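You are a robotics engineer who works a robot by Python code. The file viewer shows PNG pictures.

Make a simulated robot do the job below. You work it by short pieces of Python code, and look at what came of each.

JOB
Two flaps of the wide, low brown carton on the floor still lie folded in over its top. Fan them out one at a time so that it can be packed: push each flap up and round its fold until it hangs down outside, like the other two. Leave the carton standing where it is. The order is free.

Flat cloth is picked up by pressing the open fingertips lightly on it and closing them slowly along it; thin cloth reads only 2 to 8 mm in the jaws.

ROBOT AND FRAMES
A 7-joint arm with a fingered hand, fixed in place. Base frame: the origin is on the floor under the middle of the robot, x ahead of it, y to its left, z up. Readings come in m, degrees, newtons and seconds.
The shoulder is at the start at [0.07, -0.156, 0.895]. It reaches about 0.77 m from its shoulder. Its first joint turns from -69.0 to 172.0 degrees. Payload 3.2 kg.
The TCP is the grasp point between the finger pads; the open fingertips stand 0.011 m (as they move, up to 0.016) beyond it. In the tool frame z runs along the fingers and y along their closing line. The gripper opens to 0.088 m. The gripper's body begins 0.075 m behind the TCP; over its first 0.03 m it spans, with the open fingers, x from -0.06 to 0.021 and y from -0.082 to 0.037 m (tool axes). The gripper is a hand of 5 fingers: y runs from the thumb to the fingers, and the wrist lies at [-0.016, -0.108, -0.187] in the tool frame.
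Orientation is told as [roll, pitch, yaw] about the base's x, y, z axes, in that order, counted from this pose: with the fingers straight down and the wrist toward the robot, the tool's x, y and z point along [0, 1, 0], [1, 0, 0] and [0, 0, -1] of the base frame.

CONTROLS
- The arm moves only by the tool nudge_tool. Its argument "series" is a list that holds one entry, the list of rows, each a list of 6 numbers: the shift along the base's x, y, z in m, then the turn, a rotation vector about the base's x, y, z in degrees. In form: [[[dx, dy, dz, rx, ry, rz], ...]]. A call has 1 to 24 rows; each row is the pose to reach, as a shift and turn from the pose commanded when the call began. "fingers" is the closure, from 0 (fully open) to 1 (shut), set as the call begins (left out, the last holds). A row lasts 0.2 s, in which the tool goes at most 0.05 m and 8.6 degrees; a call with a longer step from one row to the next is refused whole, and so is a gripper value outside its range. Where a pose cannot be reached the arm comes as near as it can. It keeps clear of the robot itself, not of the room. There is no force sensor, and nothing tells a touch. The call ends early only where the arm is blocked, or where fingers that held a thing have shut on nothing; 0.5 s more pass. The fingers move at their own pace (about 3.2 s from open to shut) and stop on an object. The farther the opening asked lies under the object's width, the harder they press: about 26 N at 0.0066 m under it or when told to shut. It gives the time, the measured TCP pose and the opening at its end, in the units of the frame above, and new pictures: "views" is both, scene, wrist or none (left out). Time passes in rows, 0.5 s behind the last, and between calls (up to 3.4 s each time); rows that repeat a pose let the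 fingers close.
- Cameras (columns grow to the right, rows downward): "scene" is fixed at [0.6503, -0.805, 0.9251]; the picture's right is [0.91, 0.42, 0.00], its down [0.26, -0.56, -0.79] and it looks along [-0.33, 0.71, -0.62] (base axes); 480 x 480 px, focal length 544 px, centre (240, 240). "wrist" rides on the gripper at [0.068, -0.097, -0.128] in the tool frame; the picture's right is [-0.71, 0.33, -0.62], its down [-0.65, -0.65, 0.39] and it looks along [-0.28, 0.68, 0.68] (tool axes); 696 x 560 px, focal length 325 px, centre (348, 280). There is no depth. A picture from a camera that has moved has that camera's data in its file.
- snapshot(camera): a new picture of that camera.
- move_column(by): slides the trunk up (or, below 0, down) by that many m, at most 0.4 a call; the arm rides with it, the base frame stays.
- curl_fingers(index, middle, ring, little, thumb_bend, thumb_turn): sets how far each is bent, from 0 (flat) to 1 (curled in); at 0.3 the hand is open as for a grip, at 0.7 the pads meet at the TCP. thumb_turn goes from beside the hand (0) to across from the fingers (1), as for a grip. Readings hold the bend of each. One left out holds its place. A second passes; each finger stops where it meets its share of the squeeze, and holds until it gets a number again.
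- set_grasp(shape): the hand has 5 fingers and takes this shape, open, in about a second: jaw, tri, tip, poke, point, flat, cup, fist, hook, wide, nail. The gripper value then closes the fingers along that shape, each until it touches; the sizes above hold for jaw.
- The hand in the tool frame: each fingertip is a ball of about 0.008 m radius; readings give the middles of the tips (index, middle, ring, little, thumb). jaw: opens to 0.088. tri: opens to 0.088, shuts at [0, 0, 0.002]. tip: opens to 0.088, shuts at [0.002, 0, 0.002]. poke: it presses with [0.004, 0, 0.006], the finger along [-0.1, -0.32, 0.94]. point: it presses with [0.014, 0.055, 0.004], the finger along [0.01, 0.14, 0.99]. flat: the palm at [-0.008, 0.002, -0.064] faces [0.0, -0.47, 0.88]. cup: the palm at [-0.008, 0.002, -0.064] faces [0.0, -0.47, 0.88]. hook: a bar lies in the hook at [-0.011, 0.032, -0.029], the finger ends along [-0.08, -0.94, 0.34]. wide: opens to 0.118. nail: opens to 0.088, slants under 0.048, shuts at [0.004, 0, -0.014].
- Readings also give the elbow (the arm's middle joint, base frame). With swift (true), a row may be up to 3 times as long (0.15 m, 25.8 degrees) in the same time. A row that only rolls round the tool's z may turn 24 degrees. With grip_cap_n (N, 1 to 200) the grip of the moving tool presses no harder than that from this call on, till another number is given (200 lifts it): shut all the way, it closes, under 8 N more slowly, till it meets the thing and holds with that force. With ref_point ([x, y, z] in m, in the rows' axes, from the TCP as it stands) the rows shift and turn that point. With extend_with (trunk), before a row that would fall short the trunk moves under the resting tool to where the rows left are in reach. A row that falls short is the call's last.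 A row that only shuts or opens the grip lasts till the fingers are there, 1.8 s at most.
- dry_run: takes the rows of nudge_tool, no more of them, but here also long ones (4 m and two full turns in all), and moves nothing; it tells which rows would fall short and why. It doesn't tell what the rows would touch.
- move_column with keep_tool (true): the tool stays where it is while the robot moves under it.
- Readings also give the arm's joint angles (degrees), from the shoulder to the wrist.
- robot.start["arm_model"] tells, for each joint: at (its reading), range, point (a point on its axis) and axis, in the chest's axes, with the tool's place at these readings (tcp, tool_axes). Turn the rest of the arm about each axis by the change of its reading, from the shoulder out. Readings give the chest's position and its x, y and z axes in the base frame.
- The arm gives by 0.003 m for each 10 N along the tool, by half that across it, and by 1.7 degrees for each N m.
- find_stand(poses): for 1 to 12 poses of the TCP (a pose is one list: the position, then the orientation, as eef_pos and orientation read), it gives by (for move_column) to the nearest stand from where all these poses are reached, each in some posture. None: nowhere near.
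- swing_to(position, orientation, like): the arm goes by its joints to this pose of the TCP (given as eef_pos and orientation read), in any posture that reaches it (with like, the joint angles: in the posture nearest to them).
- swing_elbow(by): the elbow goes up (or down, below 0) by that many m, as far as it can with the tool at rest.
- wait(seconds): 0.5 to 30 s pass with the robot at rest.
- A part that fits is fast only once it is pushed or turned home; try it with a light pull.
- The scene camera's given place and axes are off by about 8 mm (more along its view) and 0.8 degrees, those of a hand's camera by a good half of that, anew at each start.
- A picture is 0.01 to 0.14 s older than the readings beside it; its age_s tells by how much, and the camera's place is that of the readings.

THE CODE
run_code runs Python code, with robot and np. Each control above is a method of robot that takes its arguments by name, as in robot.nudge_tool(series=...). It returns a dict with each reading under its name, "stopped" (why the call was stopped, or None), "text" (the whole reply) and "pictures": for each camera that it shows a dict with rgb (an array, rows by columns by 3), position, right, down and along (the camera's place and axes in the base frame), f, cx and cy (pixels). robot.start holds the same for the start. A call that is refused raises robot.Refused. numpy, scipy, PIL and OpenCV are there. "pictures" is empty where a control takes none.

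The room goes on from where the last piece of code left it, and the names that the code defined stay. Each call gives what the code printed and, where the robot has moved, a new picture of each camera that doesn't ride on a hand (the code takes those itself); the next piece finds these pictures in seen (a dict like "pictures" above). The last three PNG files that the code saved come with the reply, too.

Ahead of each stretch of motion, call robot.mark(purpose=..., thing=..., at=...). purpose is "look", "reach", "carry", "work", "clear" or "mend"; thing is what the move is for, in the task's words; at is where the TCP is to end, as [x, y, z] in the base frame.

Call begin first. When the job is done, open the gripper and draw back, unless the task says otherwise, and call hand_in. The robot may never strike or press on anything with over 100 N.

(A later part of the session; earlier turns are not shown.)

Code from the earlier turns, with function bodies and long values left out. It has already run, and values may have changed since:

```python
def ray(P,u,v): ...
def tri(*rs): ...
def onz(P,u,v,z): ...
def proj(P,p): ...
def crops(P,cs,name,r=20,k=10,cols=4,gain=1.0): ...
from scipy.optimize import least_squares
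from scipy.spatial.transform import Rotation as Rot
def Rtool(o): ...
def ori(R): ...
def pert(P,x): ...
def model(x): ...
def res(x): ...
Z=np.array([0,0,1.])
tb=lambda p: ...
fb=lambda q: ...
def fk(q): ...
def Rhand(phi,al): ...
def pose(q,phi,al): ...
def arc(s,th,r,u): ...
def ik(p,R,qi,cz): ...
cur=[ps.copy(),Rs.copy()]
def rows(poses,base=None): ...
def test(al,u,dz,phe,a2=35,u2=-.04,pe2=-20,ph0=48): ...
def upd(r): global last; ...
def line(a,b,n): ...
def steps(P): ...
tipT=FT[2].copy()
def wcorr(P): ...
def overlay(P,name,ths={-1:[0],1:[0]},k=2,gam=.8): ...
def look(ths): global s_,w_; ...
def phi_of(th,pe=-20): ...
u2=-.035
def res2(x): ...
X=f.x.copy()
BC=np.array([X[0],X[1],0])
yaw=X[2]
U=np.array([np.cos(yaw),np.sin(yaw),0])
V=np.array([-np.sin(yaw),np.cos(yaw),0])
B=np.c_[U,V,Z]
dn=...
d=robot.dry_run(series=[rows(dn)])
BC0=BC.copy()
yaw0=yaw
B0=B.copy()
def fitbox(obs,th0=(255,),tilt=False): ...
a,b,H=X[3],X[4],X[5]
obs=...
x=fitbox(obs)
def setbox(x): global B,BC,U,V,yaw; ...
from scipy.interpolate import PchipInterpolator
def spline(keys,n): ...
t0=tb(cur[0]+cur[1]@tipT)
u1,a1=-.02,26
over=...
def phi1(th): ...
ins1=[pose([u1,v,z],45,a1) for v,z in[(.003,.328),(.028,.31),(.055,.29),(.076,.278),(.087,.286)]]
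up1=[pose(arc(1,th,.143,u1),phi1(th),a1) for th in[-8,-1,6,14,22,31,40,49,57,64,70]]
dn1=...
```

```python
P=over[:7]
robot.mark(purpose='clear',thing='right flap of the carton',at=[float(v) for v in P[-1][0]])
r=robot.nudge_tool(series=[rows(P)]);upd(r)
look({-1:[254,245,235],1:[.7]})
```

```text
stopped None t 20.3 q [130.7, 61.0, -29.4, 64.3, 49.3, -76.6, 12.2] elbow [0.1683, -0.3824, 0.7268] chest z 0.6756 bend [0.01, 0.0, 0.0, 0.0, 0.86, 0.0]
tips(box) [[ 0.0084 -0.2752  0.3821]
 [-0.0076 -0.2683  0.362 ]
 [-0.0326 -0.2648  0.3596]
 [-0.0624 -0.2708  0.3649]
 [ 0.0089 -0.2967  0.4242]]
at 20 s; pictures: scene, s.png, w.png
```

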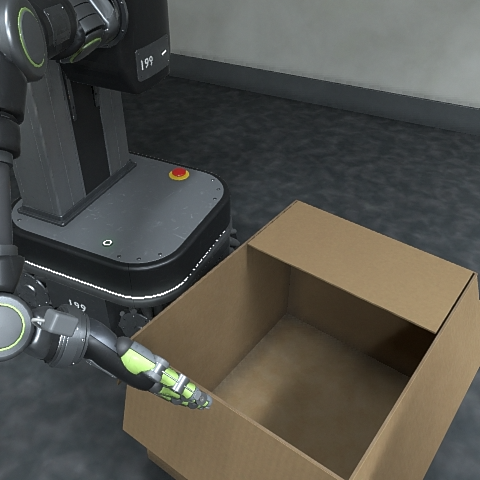

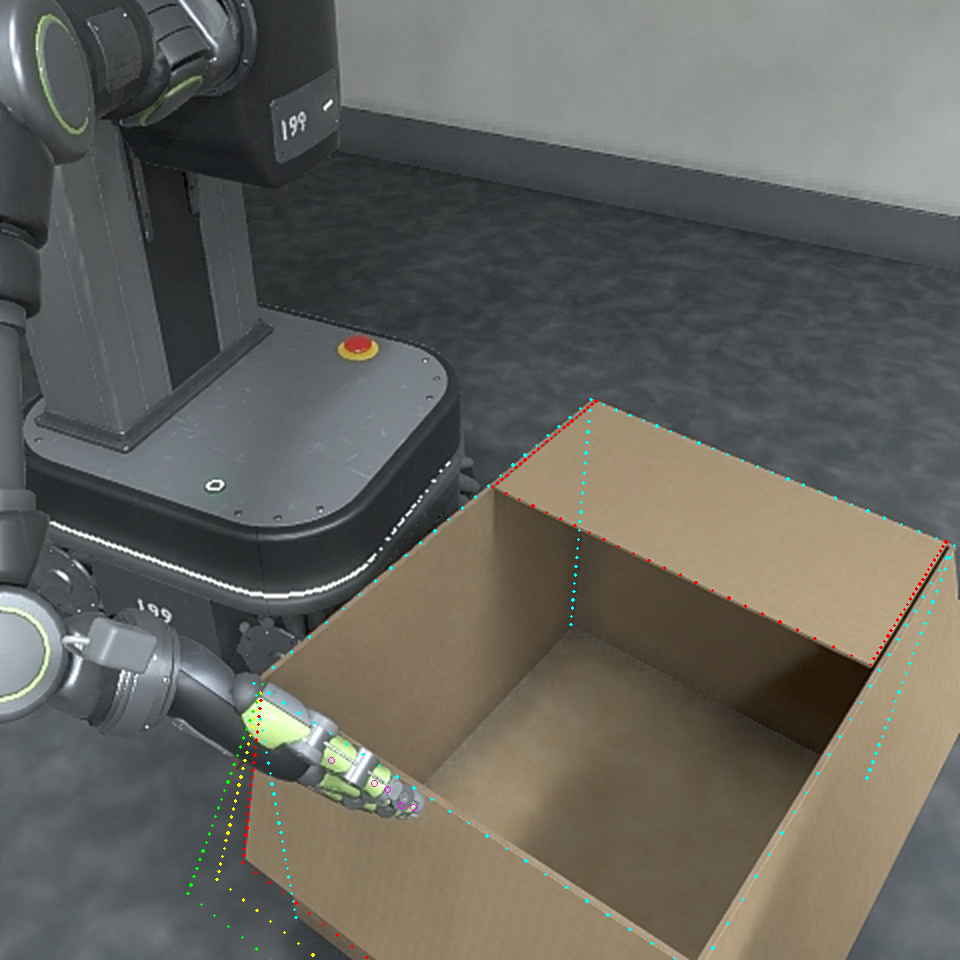

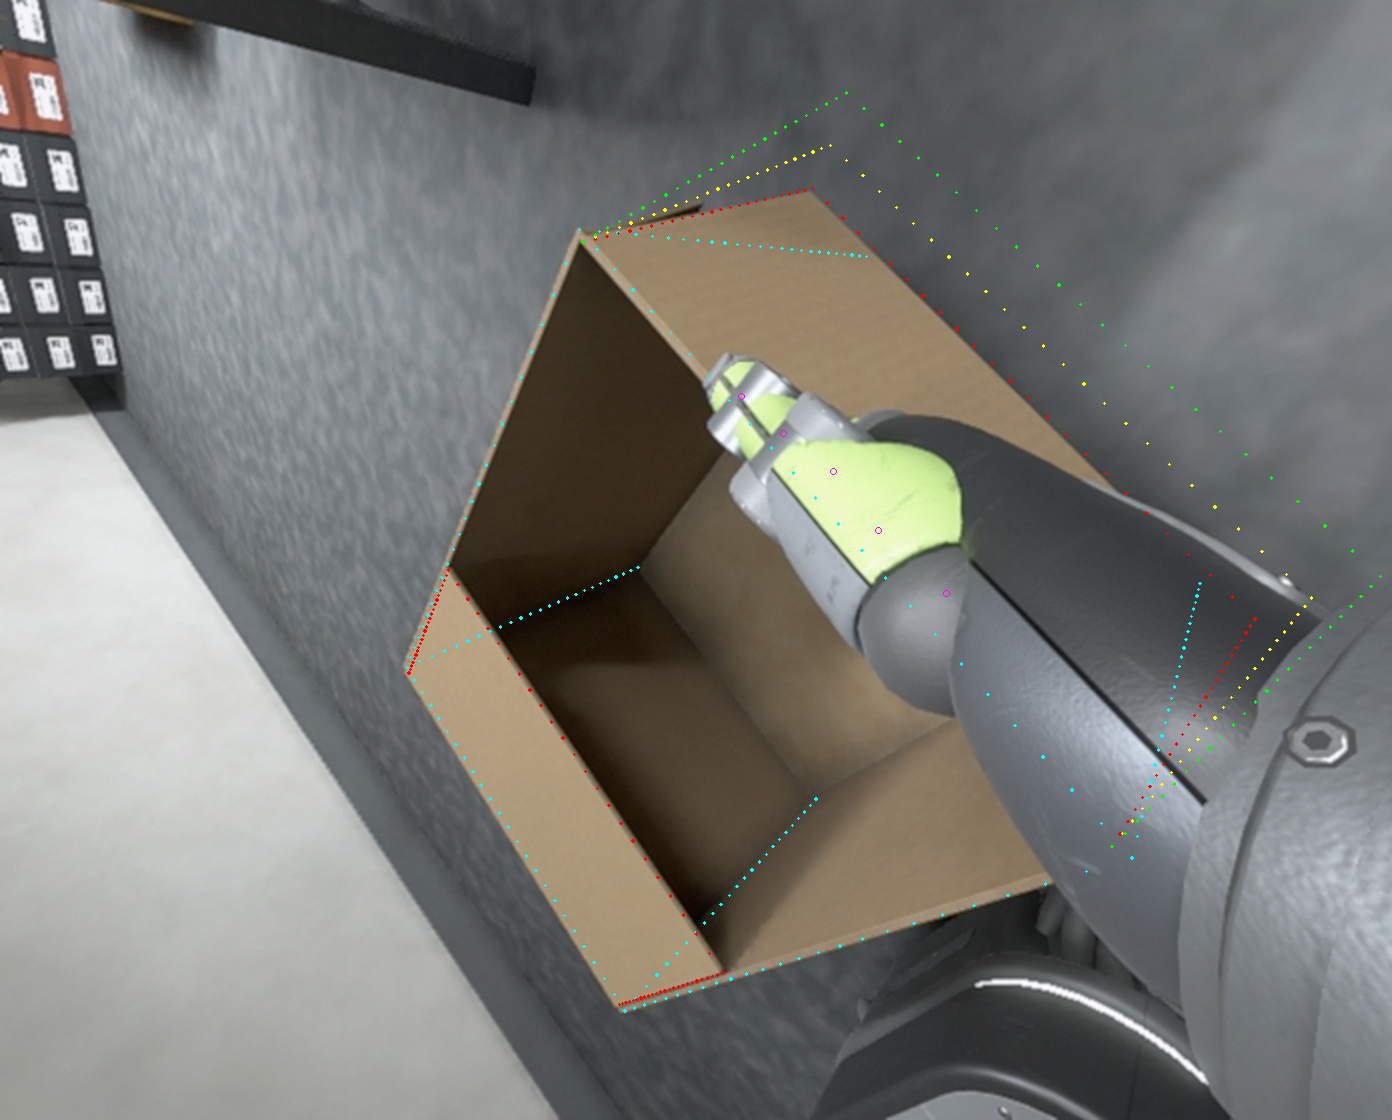

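```python
t0=tb(cur[0]+cur[1]@tipT)
P=spline([[*t0,26,31],[-.027,-.19,.375,31,29],[u1,-.09,.368,39,27],[u1,-.01,.335,45,a1],[u1,.045,.297,45,a1],[u1,.084,.283,45,a1]],14)
ths=[-9,-3,4,12,20,29,39,49,59,69,79,89,99,109,119,129,139,149,158,166,172,176]
A1=[pose(arc(1,th,.143,u1),phi1(th),a1) for th in ths]
A2=[pose(arc(1,th,.143,u1),phi1(th),a1) for th in[182,190,199,208,217,226,234,241,246,250,252]]
print(steps(P+A1+A2).max(0))
d=robot.dry_run(series=[rows(P[1::3]+A1[1::2]+A2[::2])]);print(d['text'])
if d['text'].startswith('every'):
    robot.mark(purpose='reach',thing='left flap of the carton',at=[float(v) for v in P[-1][0]])
    r=robot.nudge_tool(series=[rows(P)]);upd(r)
    look({-1:[254],1:[.7]})
    print(robot.dry_run(series=[rows(A1)])['text']);print(robot.dry_run(series=[rows(A1[1::2]+A2)])['text'])
```

```text
[0.0304 3.15  ]
every row is in reach
fingertips at the last pose, as now bent (base frame): [[0.594, 0.068, 0.206], [0.575, 0.062, 0.188], [0.551, 0.07, 0.186], [0.522, 0.077, 0.196], [0.6, 0.079, 0.252]]
stopped None t 23.6 q [100.2, 46.6, 16.5, 89.7, 74.4, -52.2, -5.1] elbow [0.2498, -0.3313, 0.6813] chest z 0.6736 bend [0.0, 0.0, 0.0, 0.0, 0.86, 0.0]
tips(box) [[ 0.0217  0.0743  0.3017]
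 [ 0.0041  0.086   0.2864]
 [-0.0193  0.0869  0.2848]
 [-0.0495  0.0786  0.2906]
 [ 0.0265  0.0403  0.3349]]
every row is in reach
fingertips at the last pose, as now bent (base frame): [[0.61, 0.151, 0.353], [0.594, 0.156, 0.333], [0.57, 0.161, 0.331], [0.541, 0.165, 0.341], [0.613, 0.143, 0.4]]
every row is in reach
fingertips at the last pose, as now bent (base frame): [[0.592, 0.064, 0.205], [0.573, 0.06, 0.187], [0.549, 0.065, 0.185], [0.521, 0.073, 0.194], [0.599, 0.077, 0.25]]
at 24 s; pictures: scene, s.png, w.png
```

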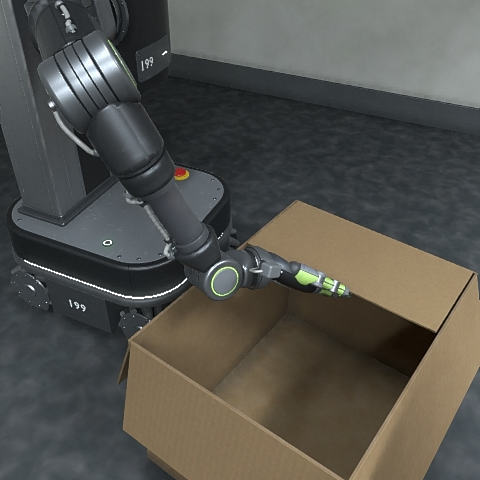

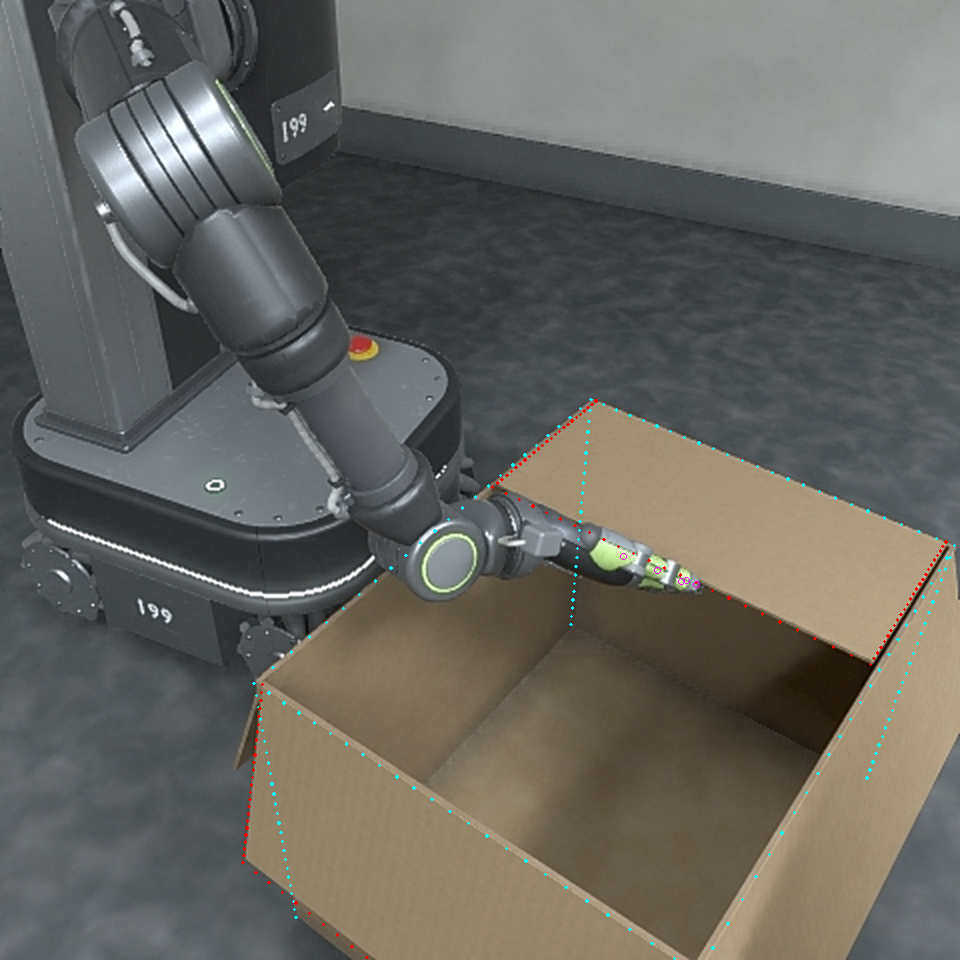

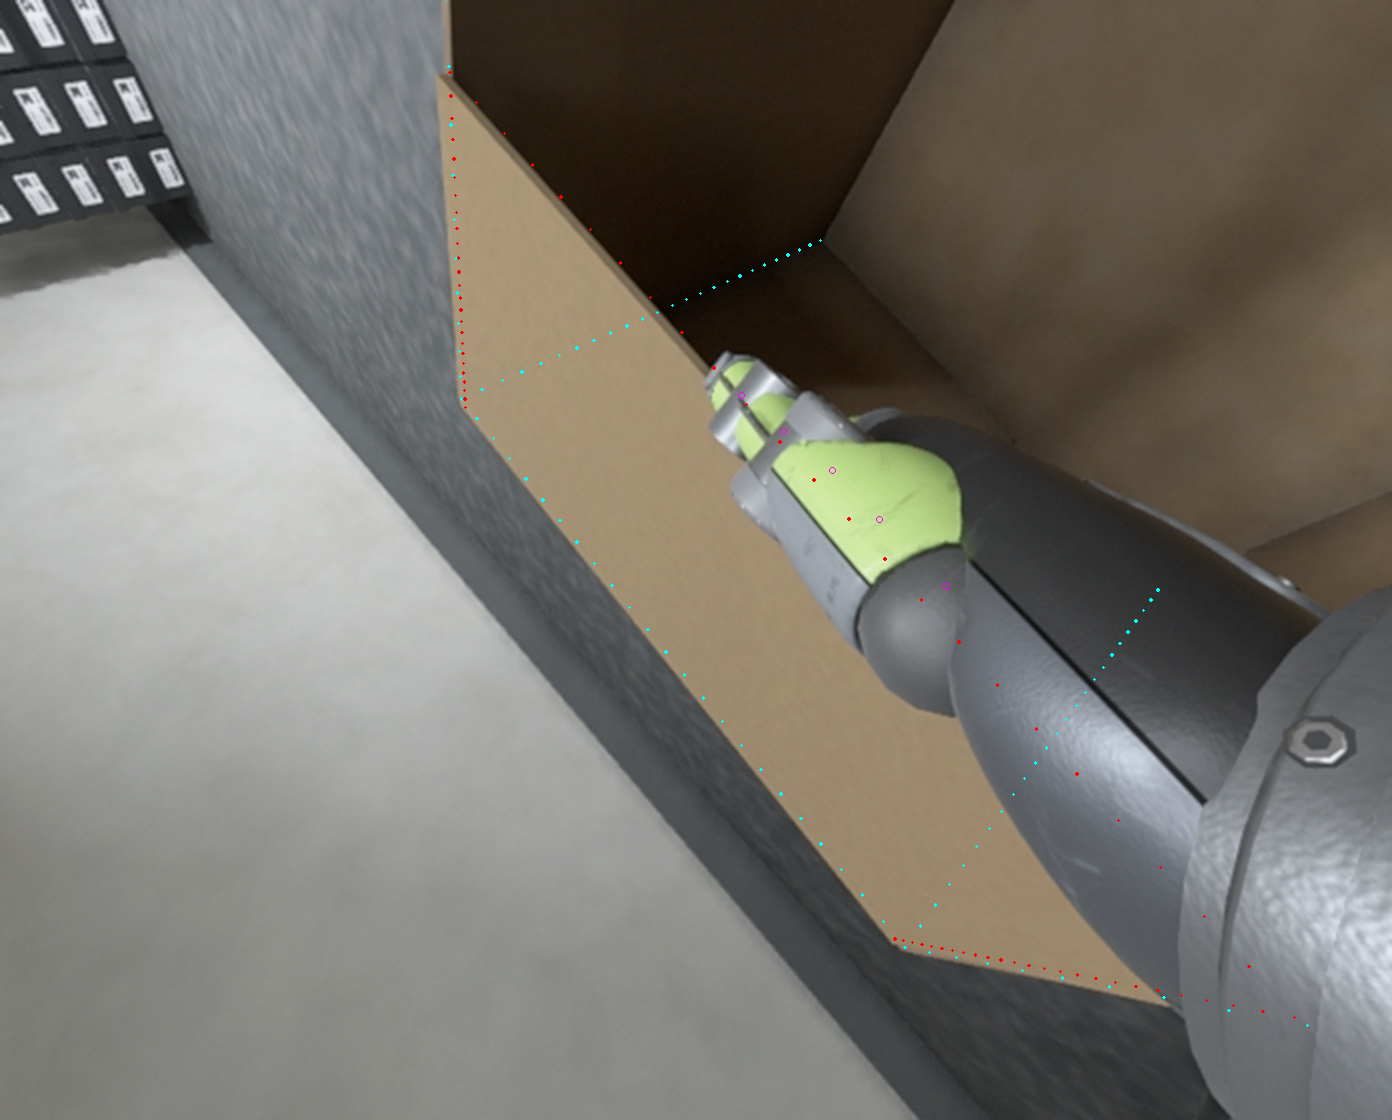

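```python
robot.mark(purpose='work',thing='left flap of the carton',at=[float(v) for v in A1[-1][0]])
r=robot.nudge_tool(series=[rows(A1)]);upd(r)
look({-1:[254],1:[180]})
print(robot.dry_run(series=[rows(A2)])['text'])
```

```text
stopped None t 28.8 q [114.9, -21.4, 23.4, 71.5, 135.1, 1.0, -12.6] elbow [0.289, -0.0546, 0.7493] chest z 0.6752 bend [0.0, 0.0, 0.0, 0.0, 0.86, 0.0]
tips(box) [[ 0.022   0.3724  0.3542]
 [ 0.0038  0.3726  0.3344]
 [-0.0196  0.3727  0.3325]
 [-0.0498  0.3696  0.342 ]
 [ 0.026   0.3633  0.4005]]
every row is in reach
fingertips at the last pose, as now bent (base frame): [[0.592, 0.066, 0.202], [0.573, 0.06, 0.185], [0.549, 0.065, 0.183], [0.52, 0.073, 0.193], [0.599, 0.077, 0.249]]
at 29 s; pictures: scene, s.png, w.png
```

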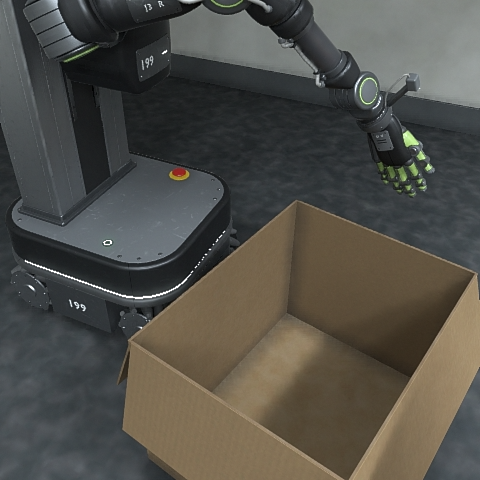

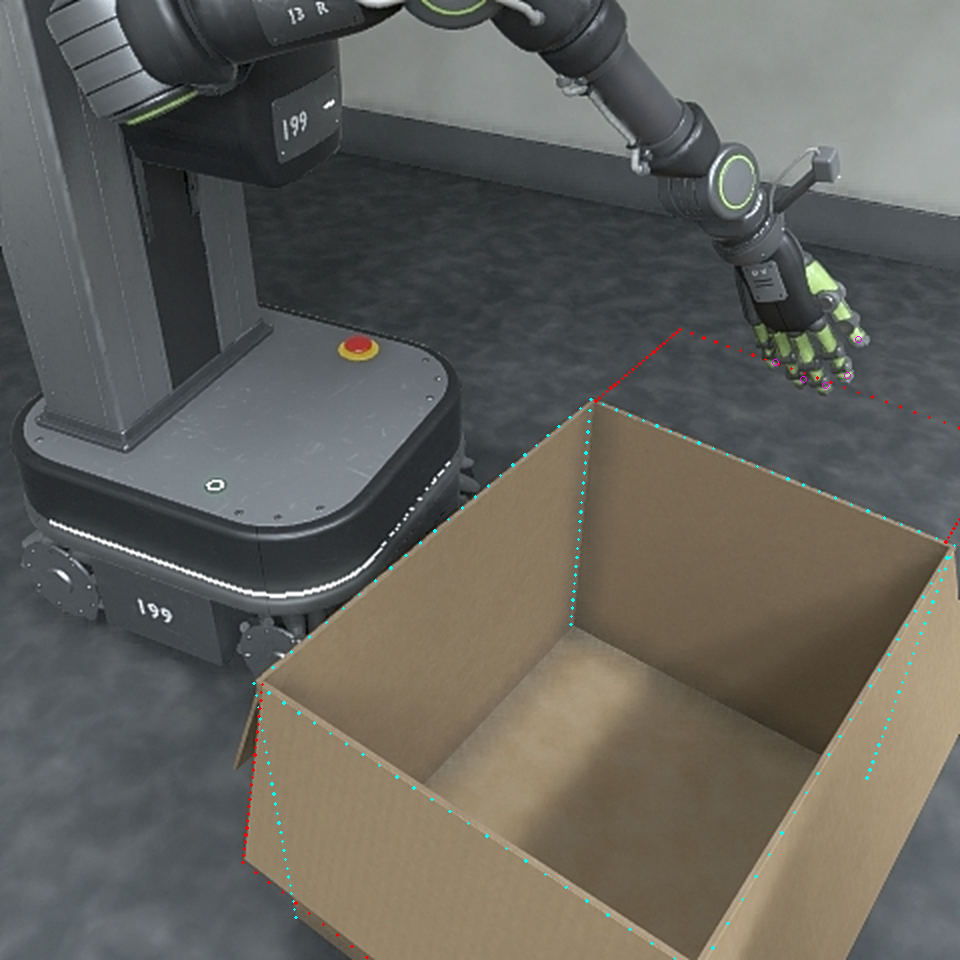

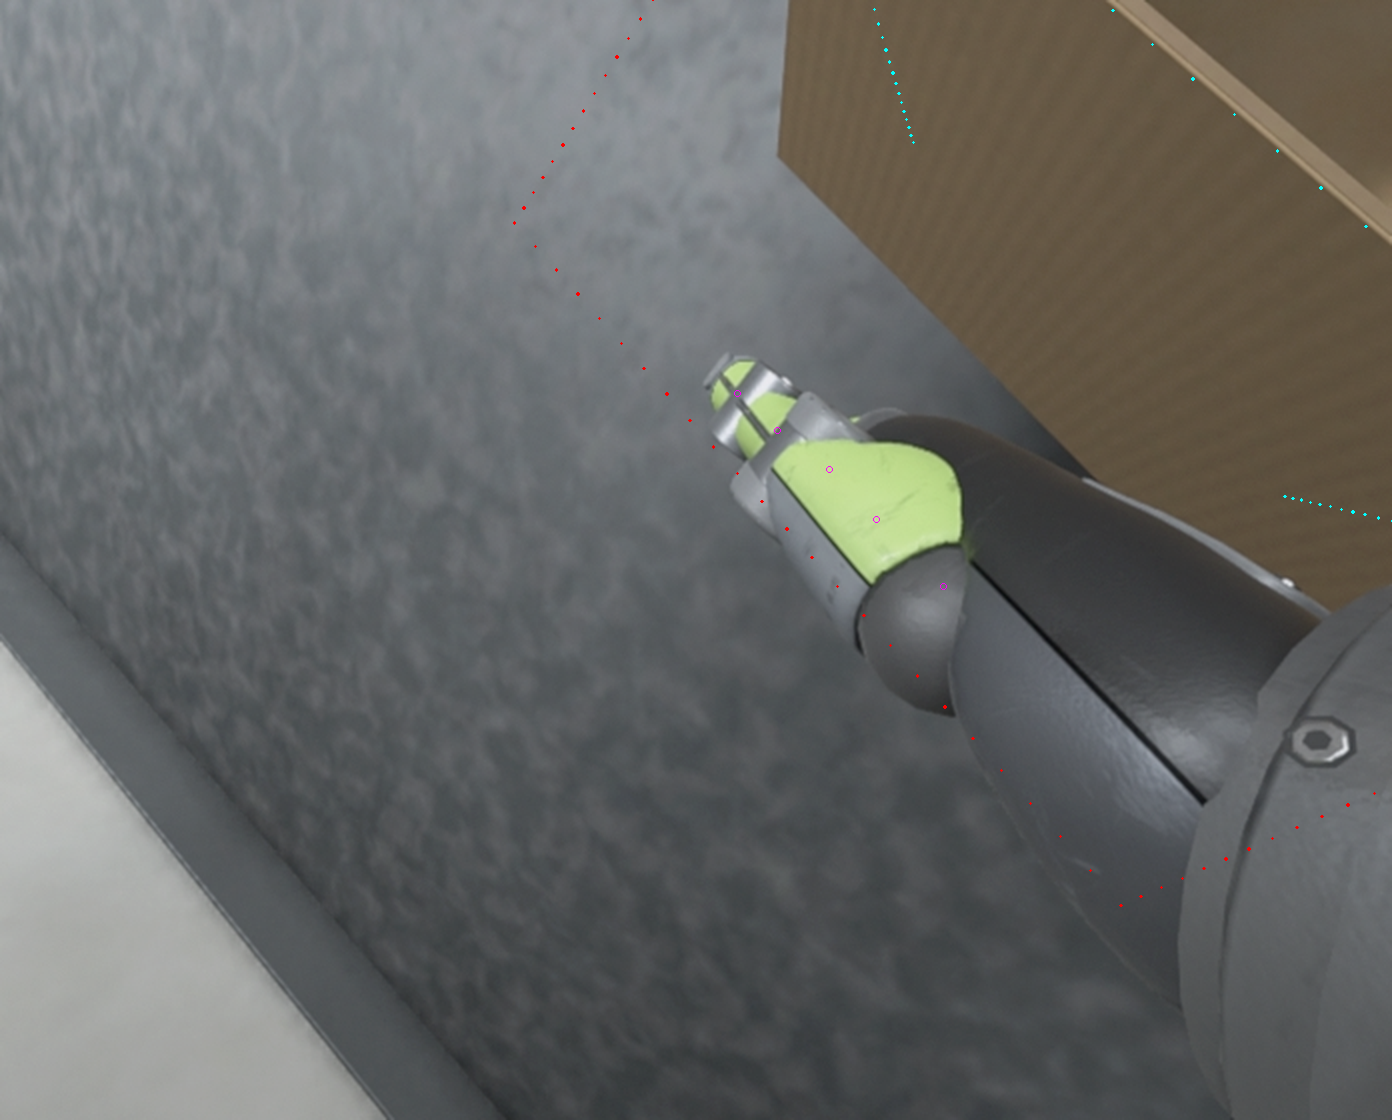

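```python
for th in range(236,262,3): print(th,proj(w_,fb(arc(1,th,.174,.1725)))*2)
look({-1:[254],1:[254,245]})
# the two flaps that hung already
o,d=ray(s_,236/2,769/2);o=tb(o);d=d@B;p=o+d*(-.225-o[1])/d[1];print('near flap',p,270-np.degrees(np.arctan2(-p[0]-.18,.321-p[2])))
```

```text
236 [754.3148 180.4294]
239 [766.3856 171.4907]
242 [778.4708 161.9579]
245 [790.5828 151.8242]
248 [802.7347 141.0793]
251 [814.9393 129.7105]
254 [827.21   117.7017]
257 [839.5603 105.0338]
260 [852.0041  91.6844]
near flap [-0.2321 -0.225   0.1706] 250.9051663153003
at 29 s; pictures: s.png, w.png
```

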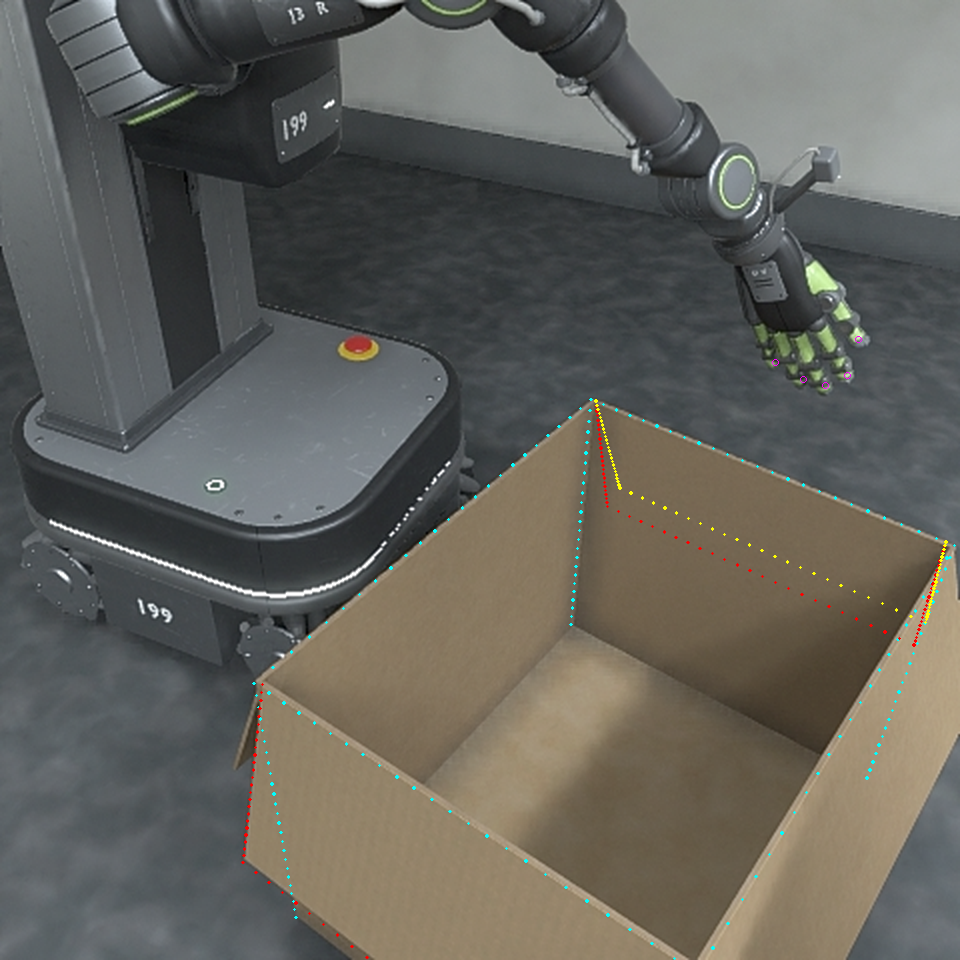

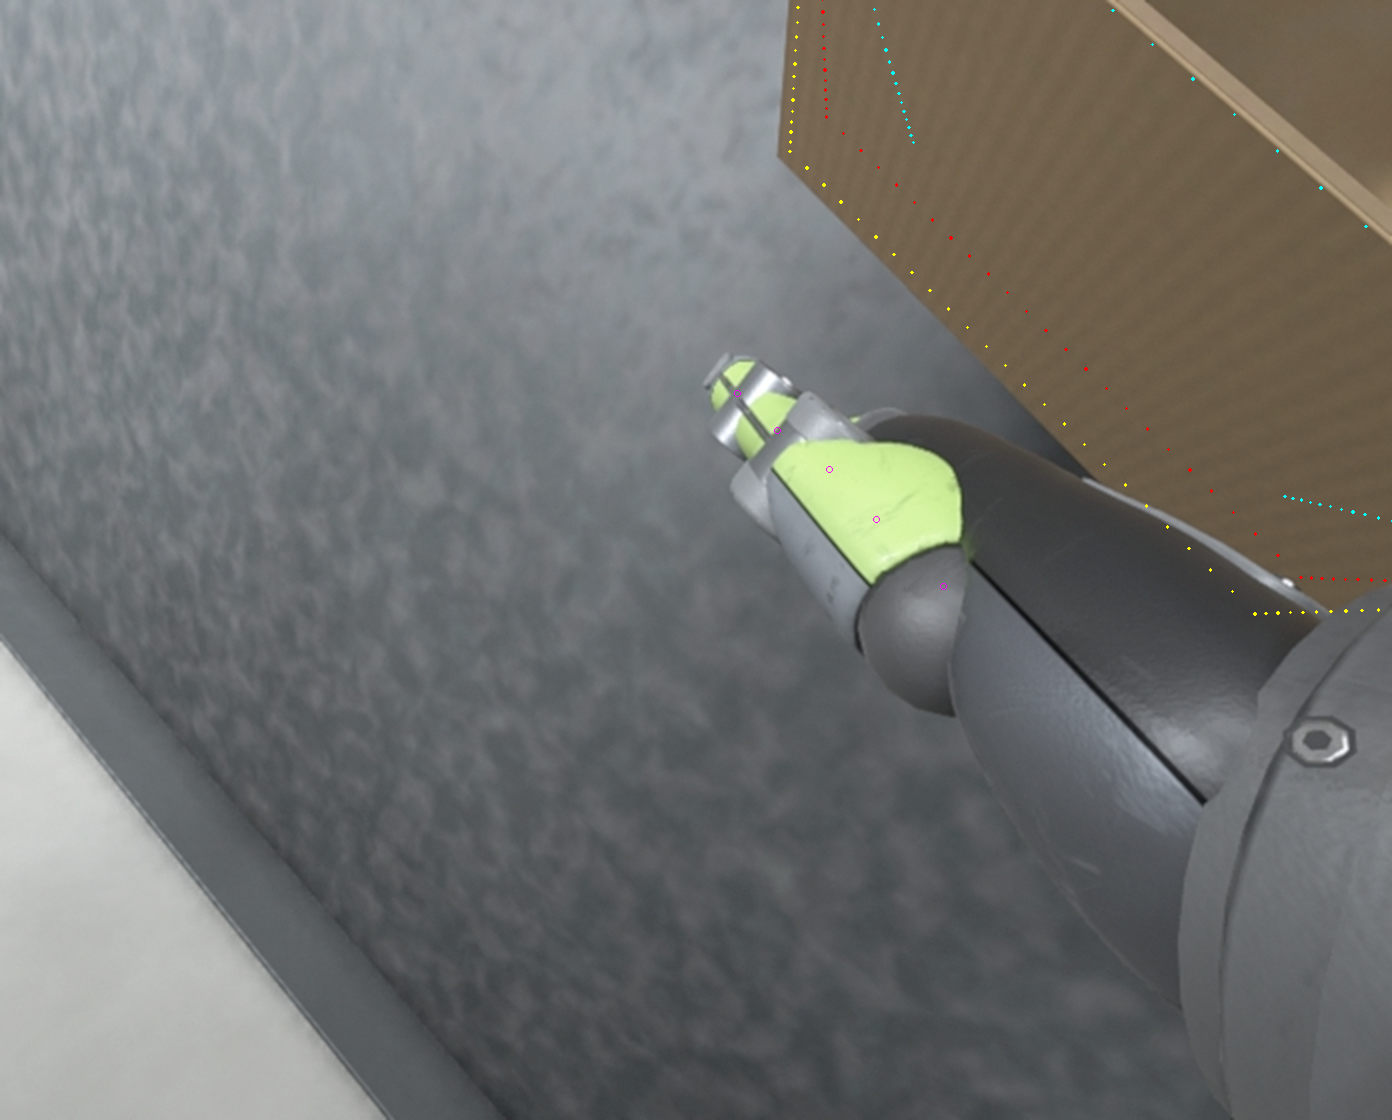

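```python
A2=[pose(arc(1,th,.143,u1),phi1(th),a1) for th in[182,190,200,210,220,229,237,243,247,249]]
robot.mark(purpose='work',thing='left flap of the carton',at=[float(v) for v in A2[-1][0]])
r=robot.nudge_tool(series=[rows(A2)]);upd(r)
look({-1:[254],1:[254,245]})
t0=tb(cur[0]+cur[1]@tipT)
out=spline([[*t0,phi1(249),a1],[-.025,.31,.24,-14,a1],[-.035,.32,.34,-6,a1],[-.05,.31,.47,4,a1]],11)
print(steps(out).max(0),robot.dry_run(series=[rows(out)])['text'])
```

```text
stopped None t 32.9 q [71.1, -9.7, 57.3, 42.0, 72.6, 40.2, -15.2] elbow [0.2927, -0.0886, 0.5827] chest z 0.6753 bend [0.01, 0.0, 0.0, 0.0, 0.86, 0.0]
tips(box) [[ 0.0183  0.2878  0.2054]
 [ 0.      0.2793  0.1876]
 [-0.0233  0.2782  0.1861]
 [-0.0535  0.2792  0.1962]
 [ 0.0225  0.2998  0.251 ]]
[0.0374 2.8832] every row is in reach
fingertips at the last pose, as now bent (base frame): [[0.572, 0.103, 0.491], [0.555, 0.103, 0.471], [0.531, 0.109, 0.469], [0.502, 0.114, 0.479], [0.575, 0.096, 0.538]]
at 33 s; pictures: scene, s.png, w.png
```

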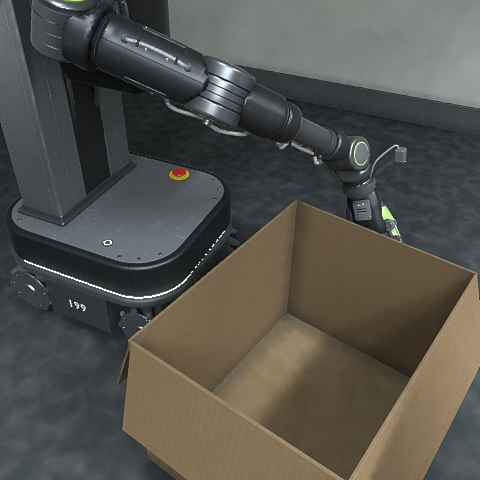

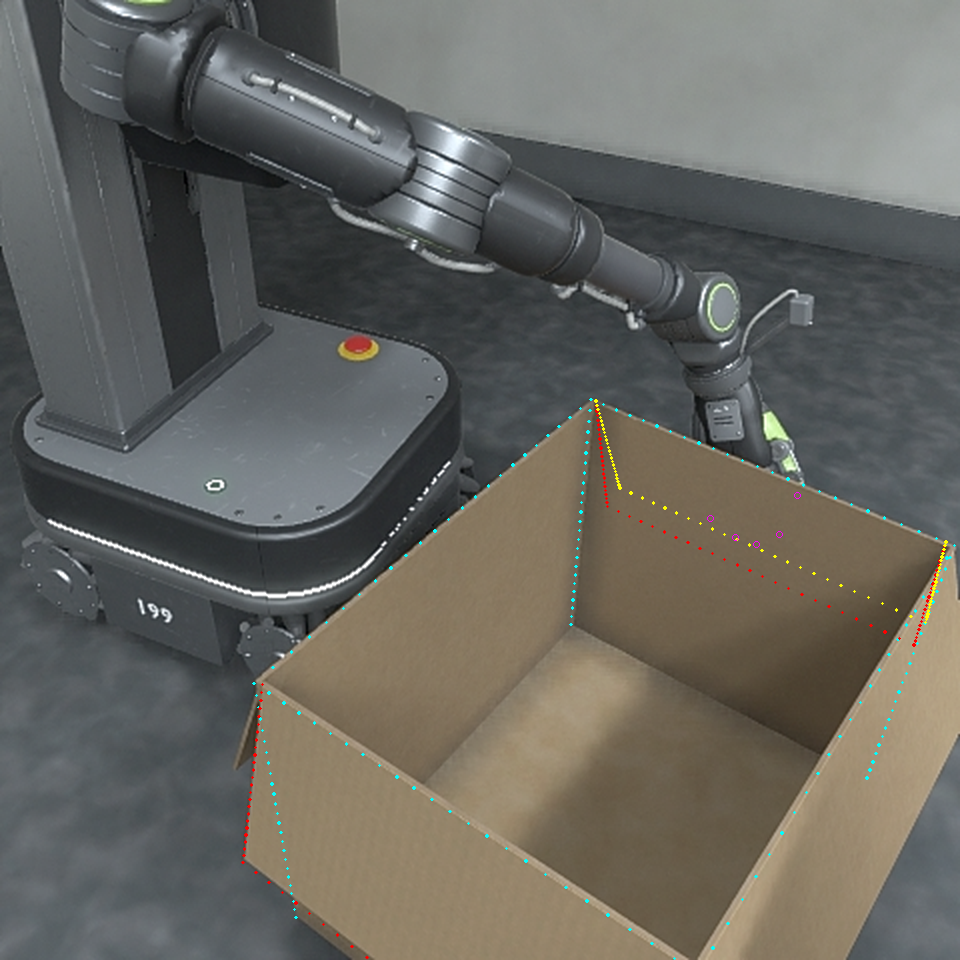

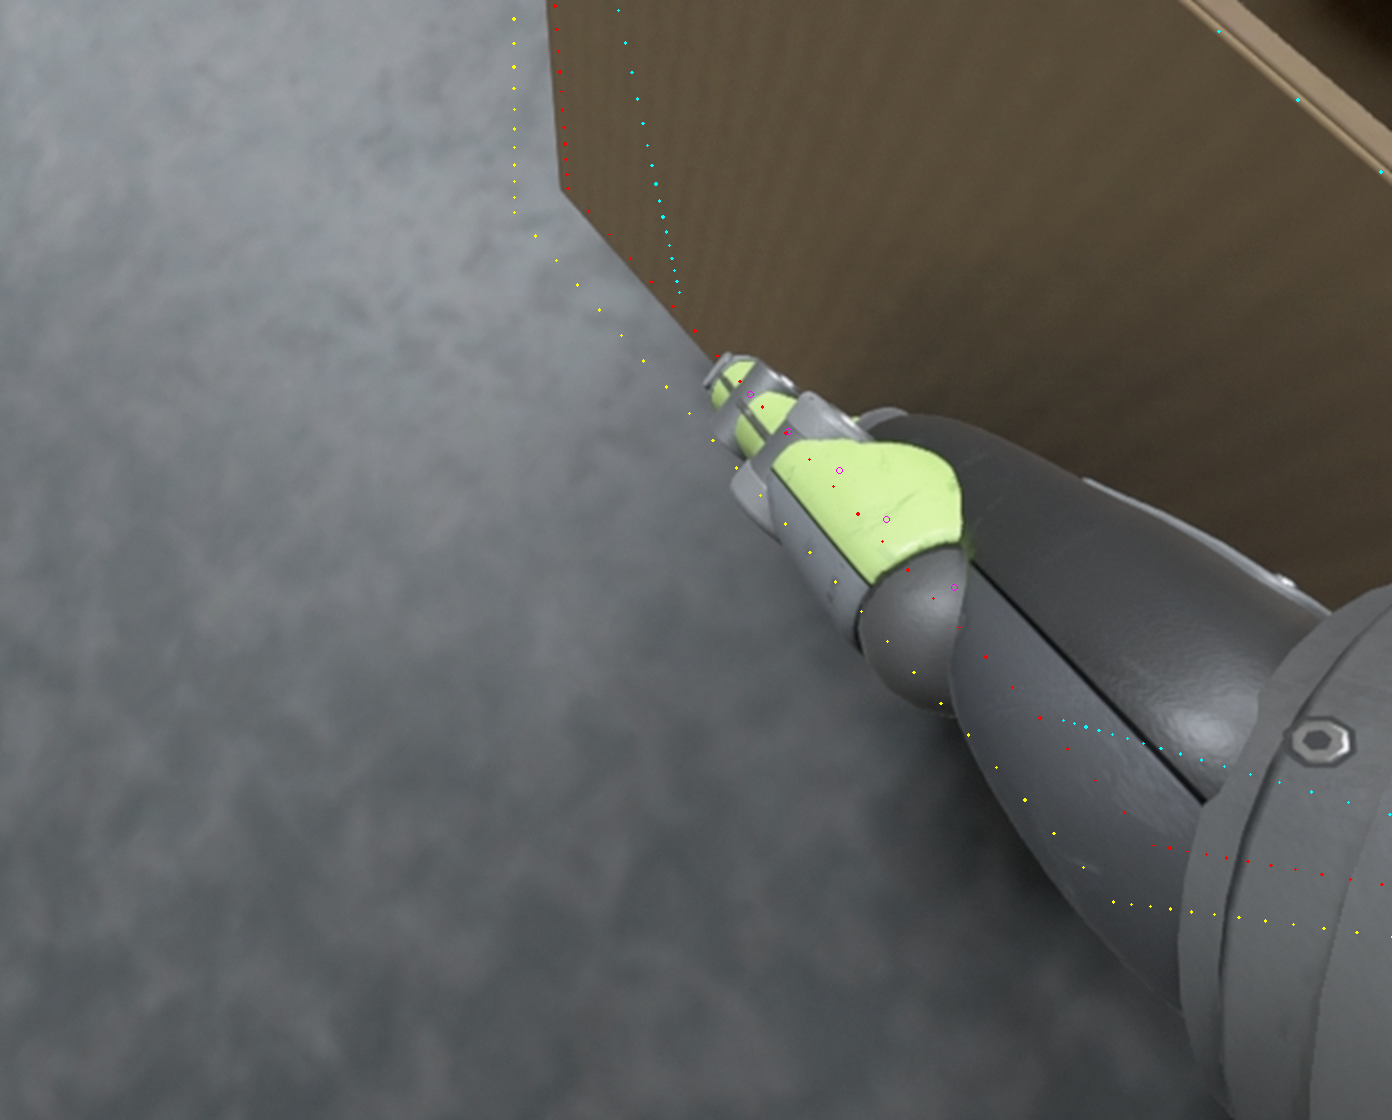

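```python
robot.mark(purpose='clear',thing='left flap of the carton',at=[float(v) for v in out[-1][0]])
r=robot.nudge_tool(series=[rows(out)],fingers=0);upd(r)
look({-1:[254],1:[254,245]})
```

```text
stopped None t 35.4 q [107.6, 19.6, 74.0, 94.6, 78.6, 49.0, 1.1] elbow [0.3082, -0.211, 0.7406] chest z 0.6752 bend [0.0, 0.0, 0.0, 0.0, 0.86, 0.0]
tips(box) [[-0.0053  0.3122  0.4899]
 [-0.024   0.3113  0.4702]
 [-0.0474  0.3112  0.4682]
 [-0.0777  0.3091  0.4778]
 [-0.0021  0.3084  0.537 ]]
at 35 s; pictures: scene, s.png, w.png
```

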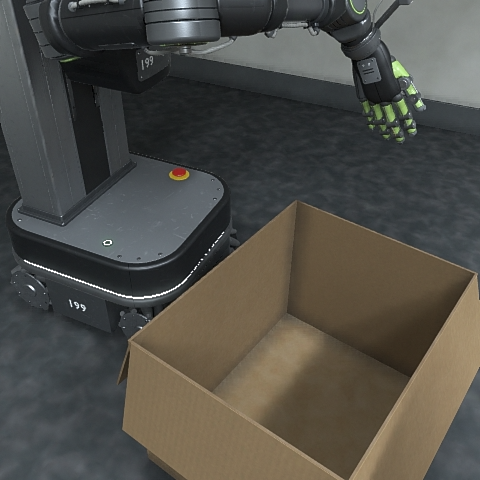

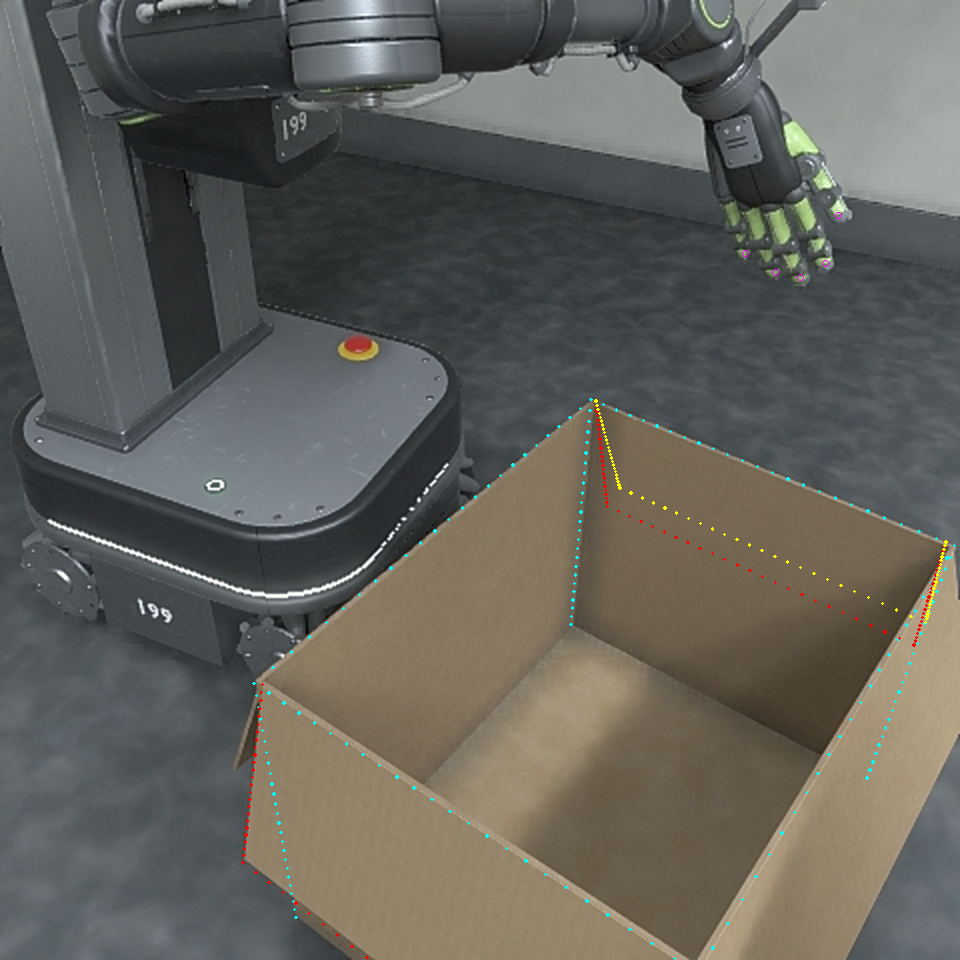

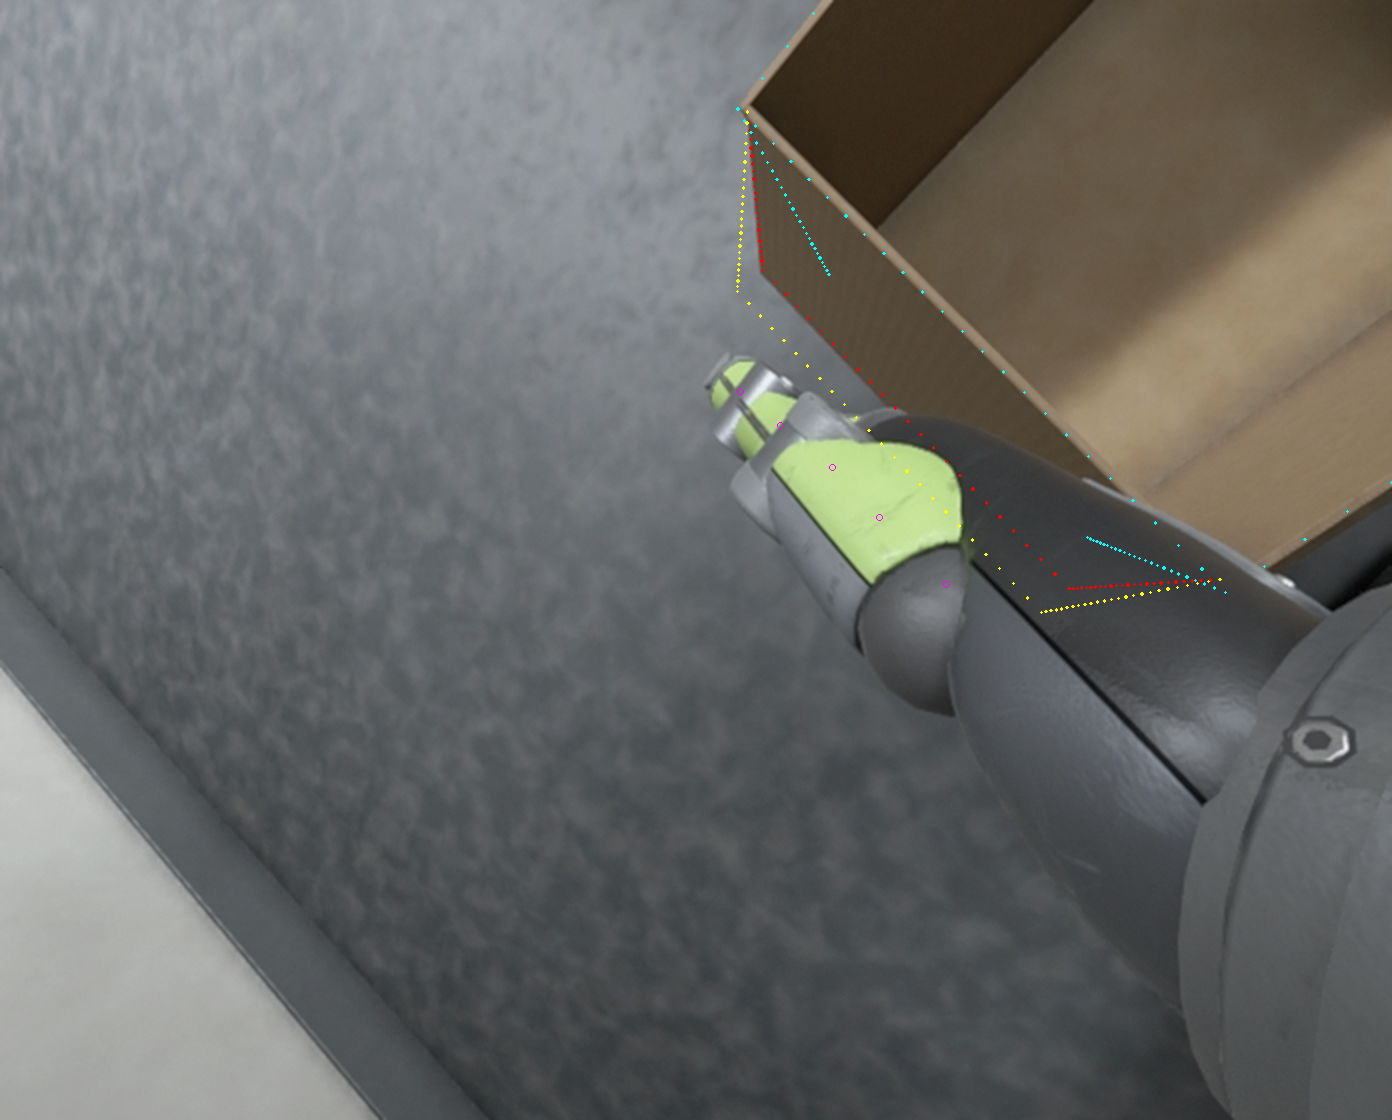

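Request:
hand_in()

```text
Handed in.
```

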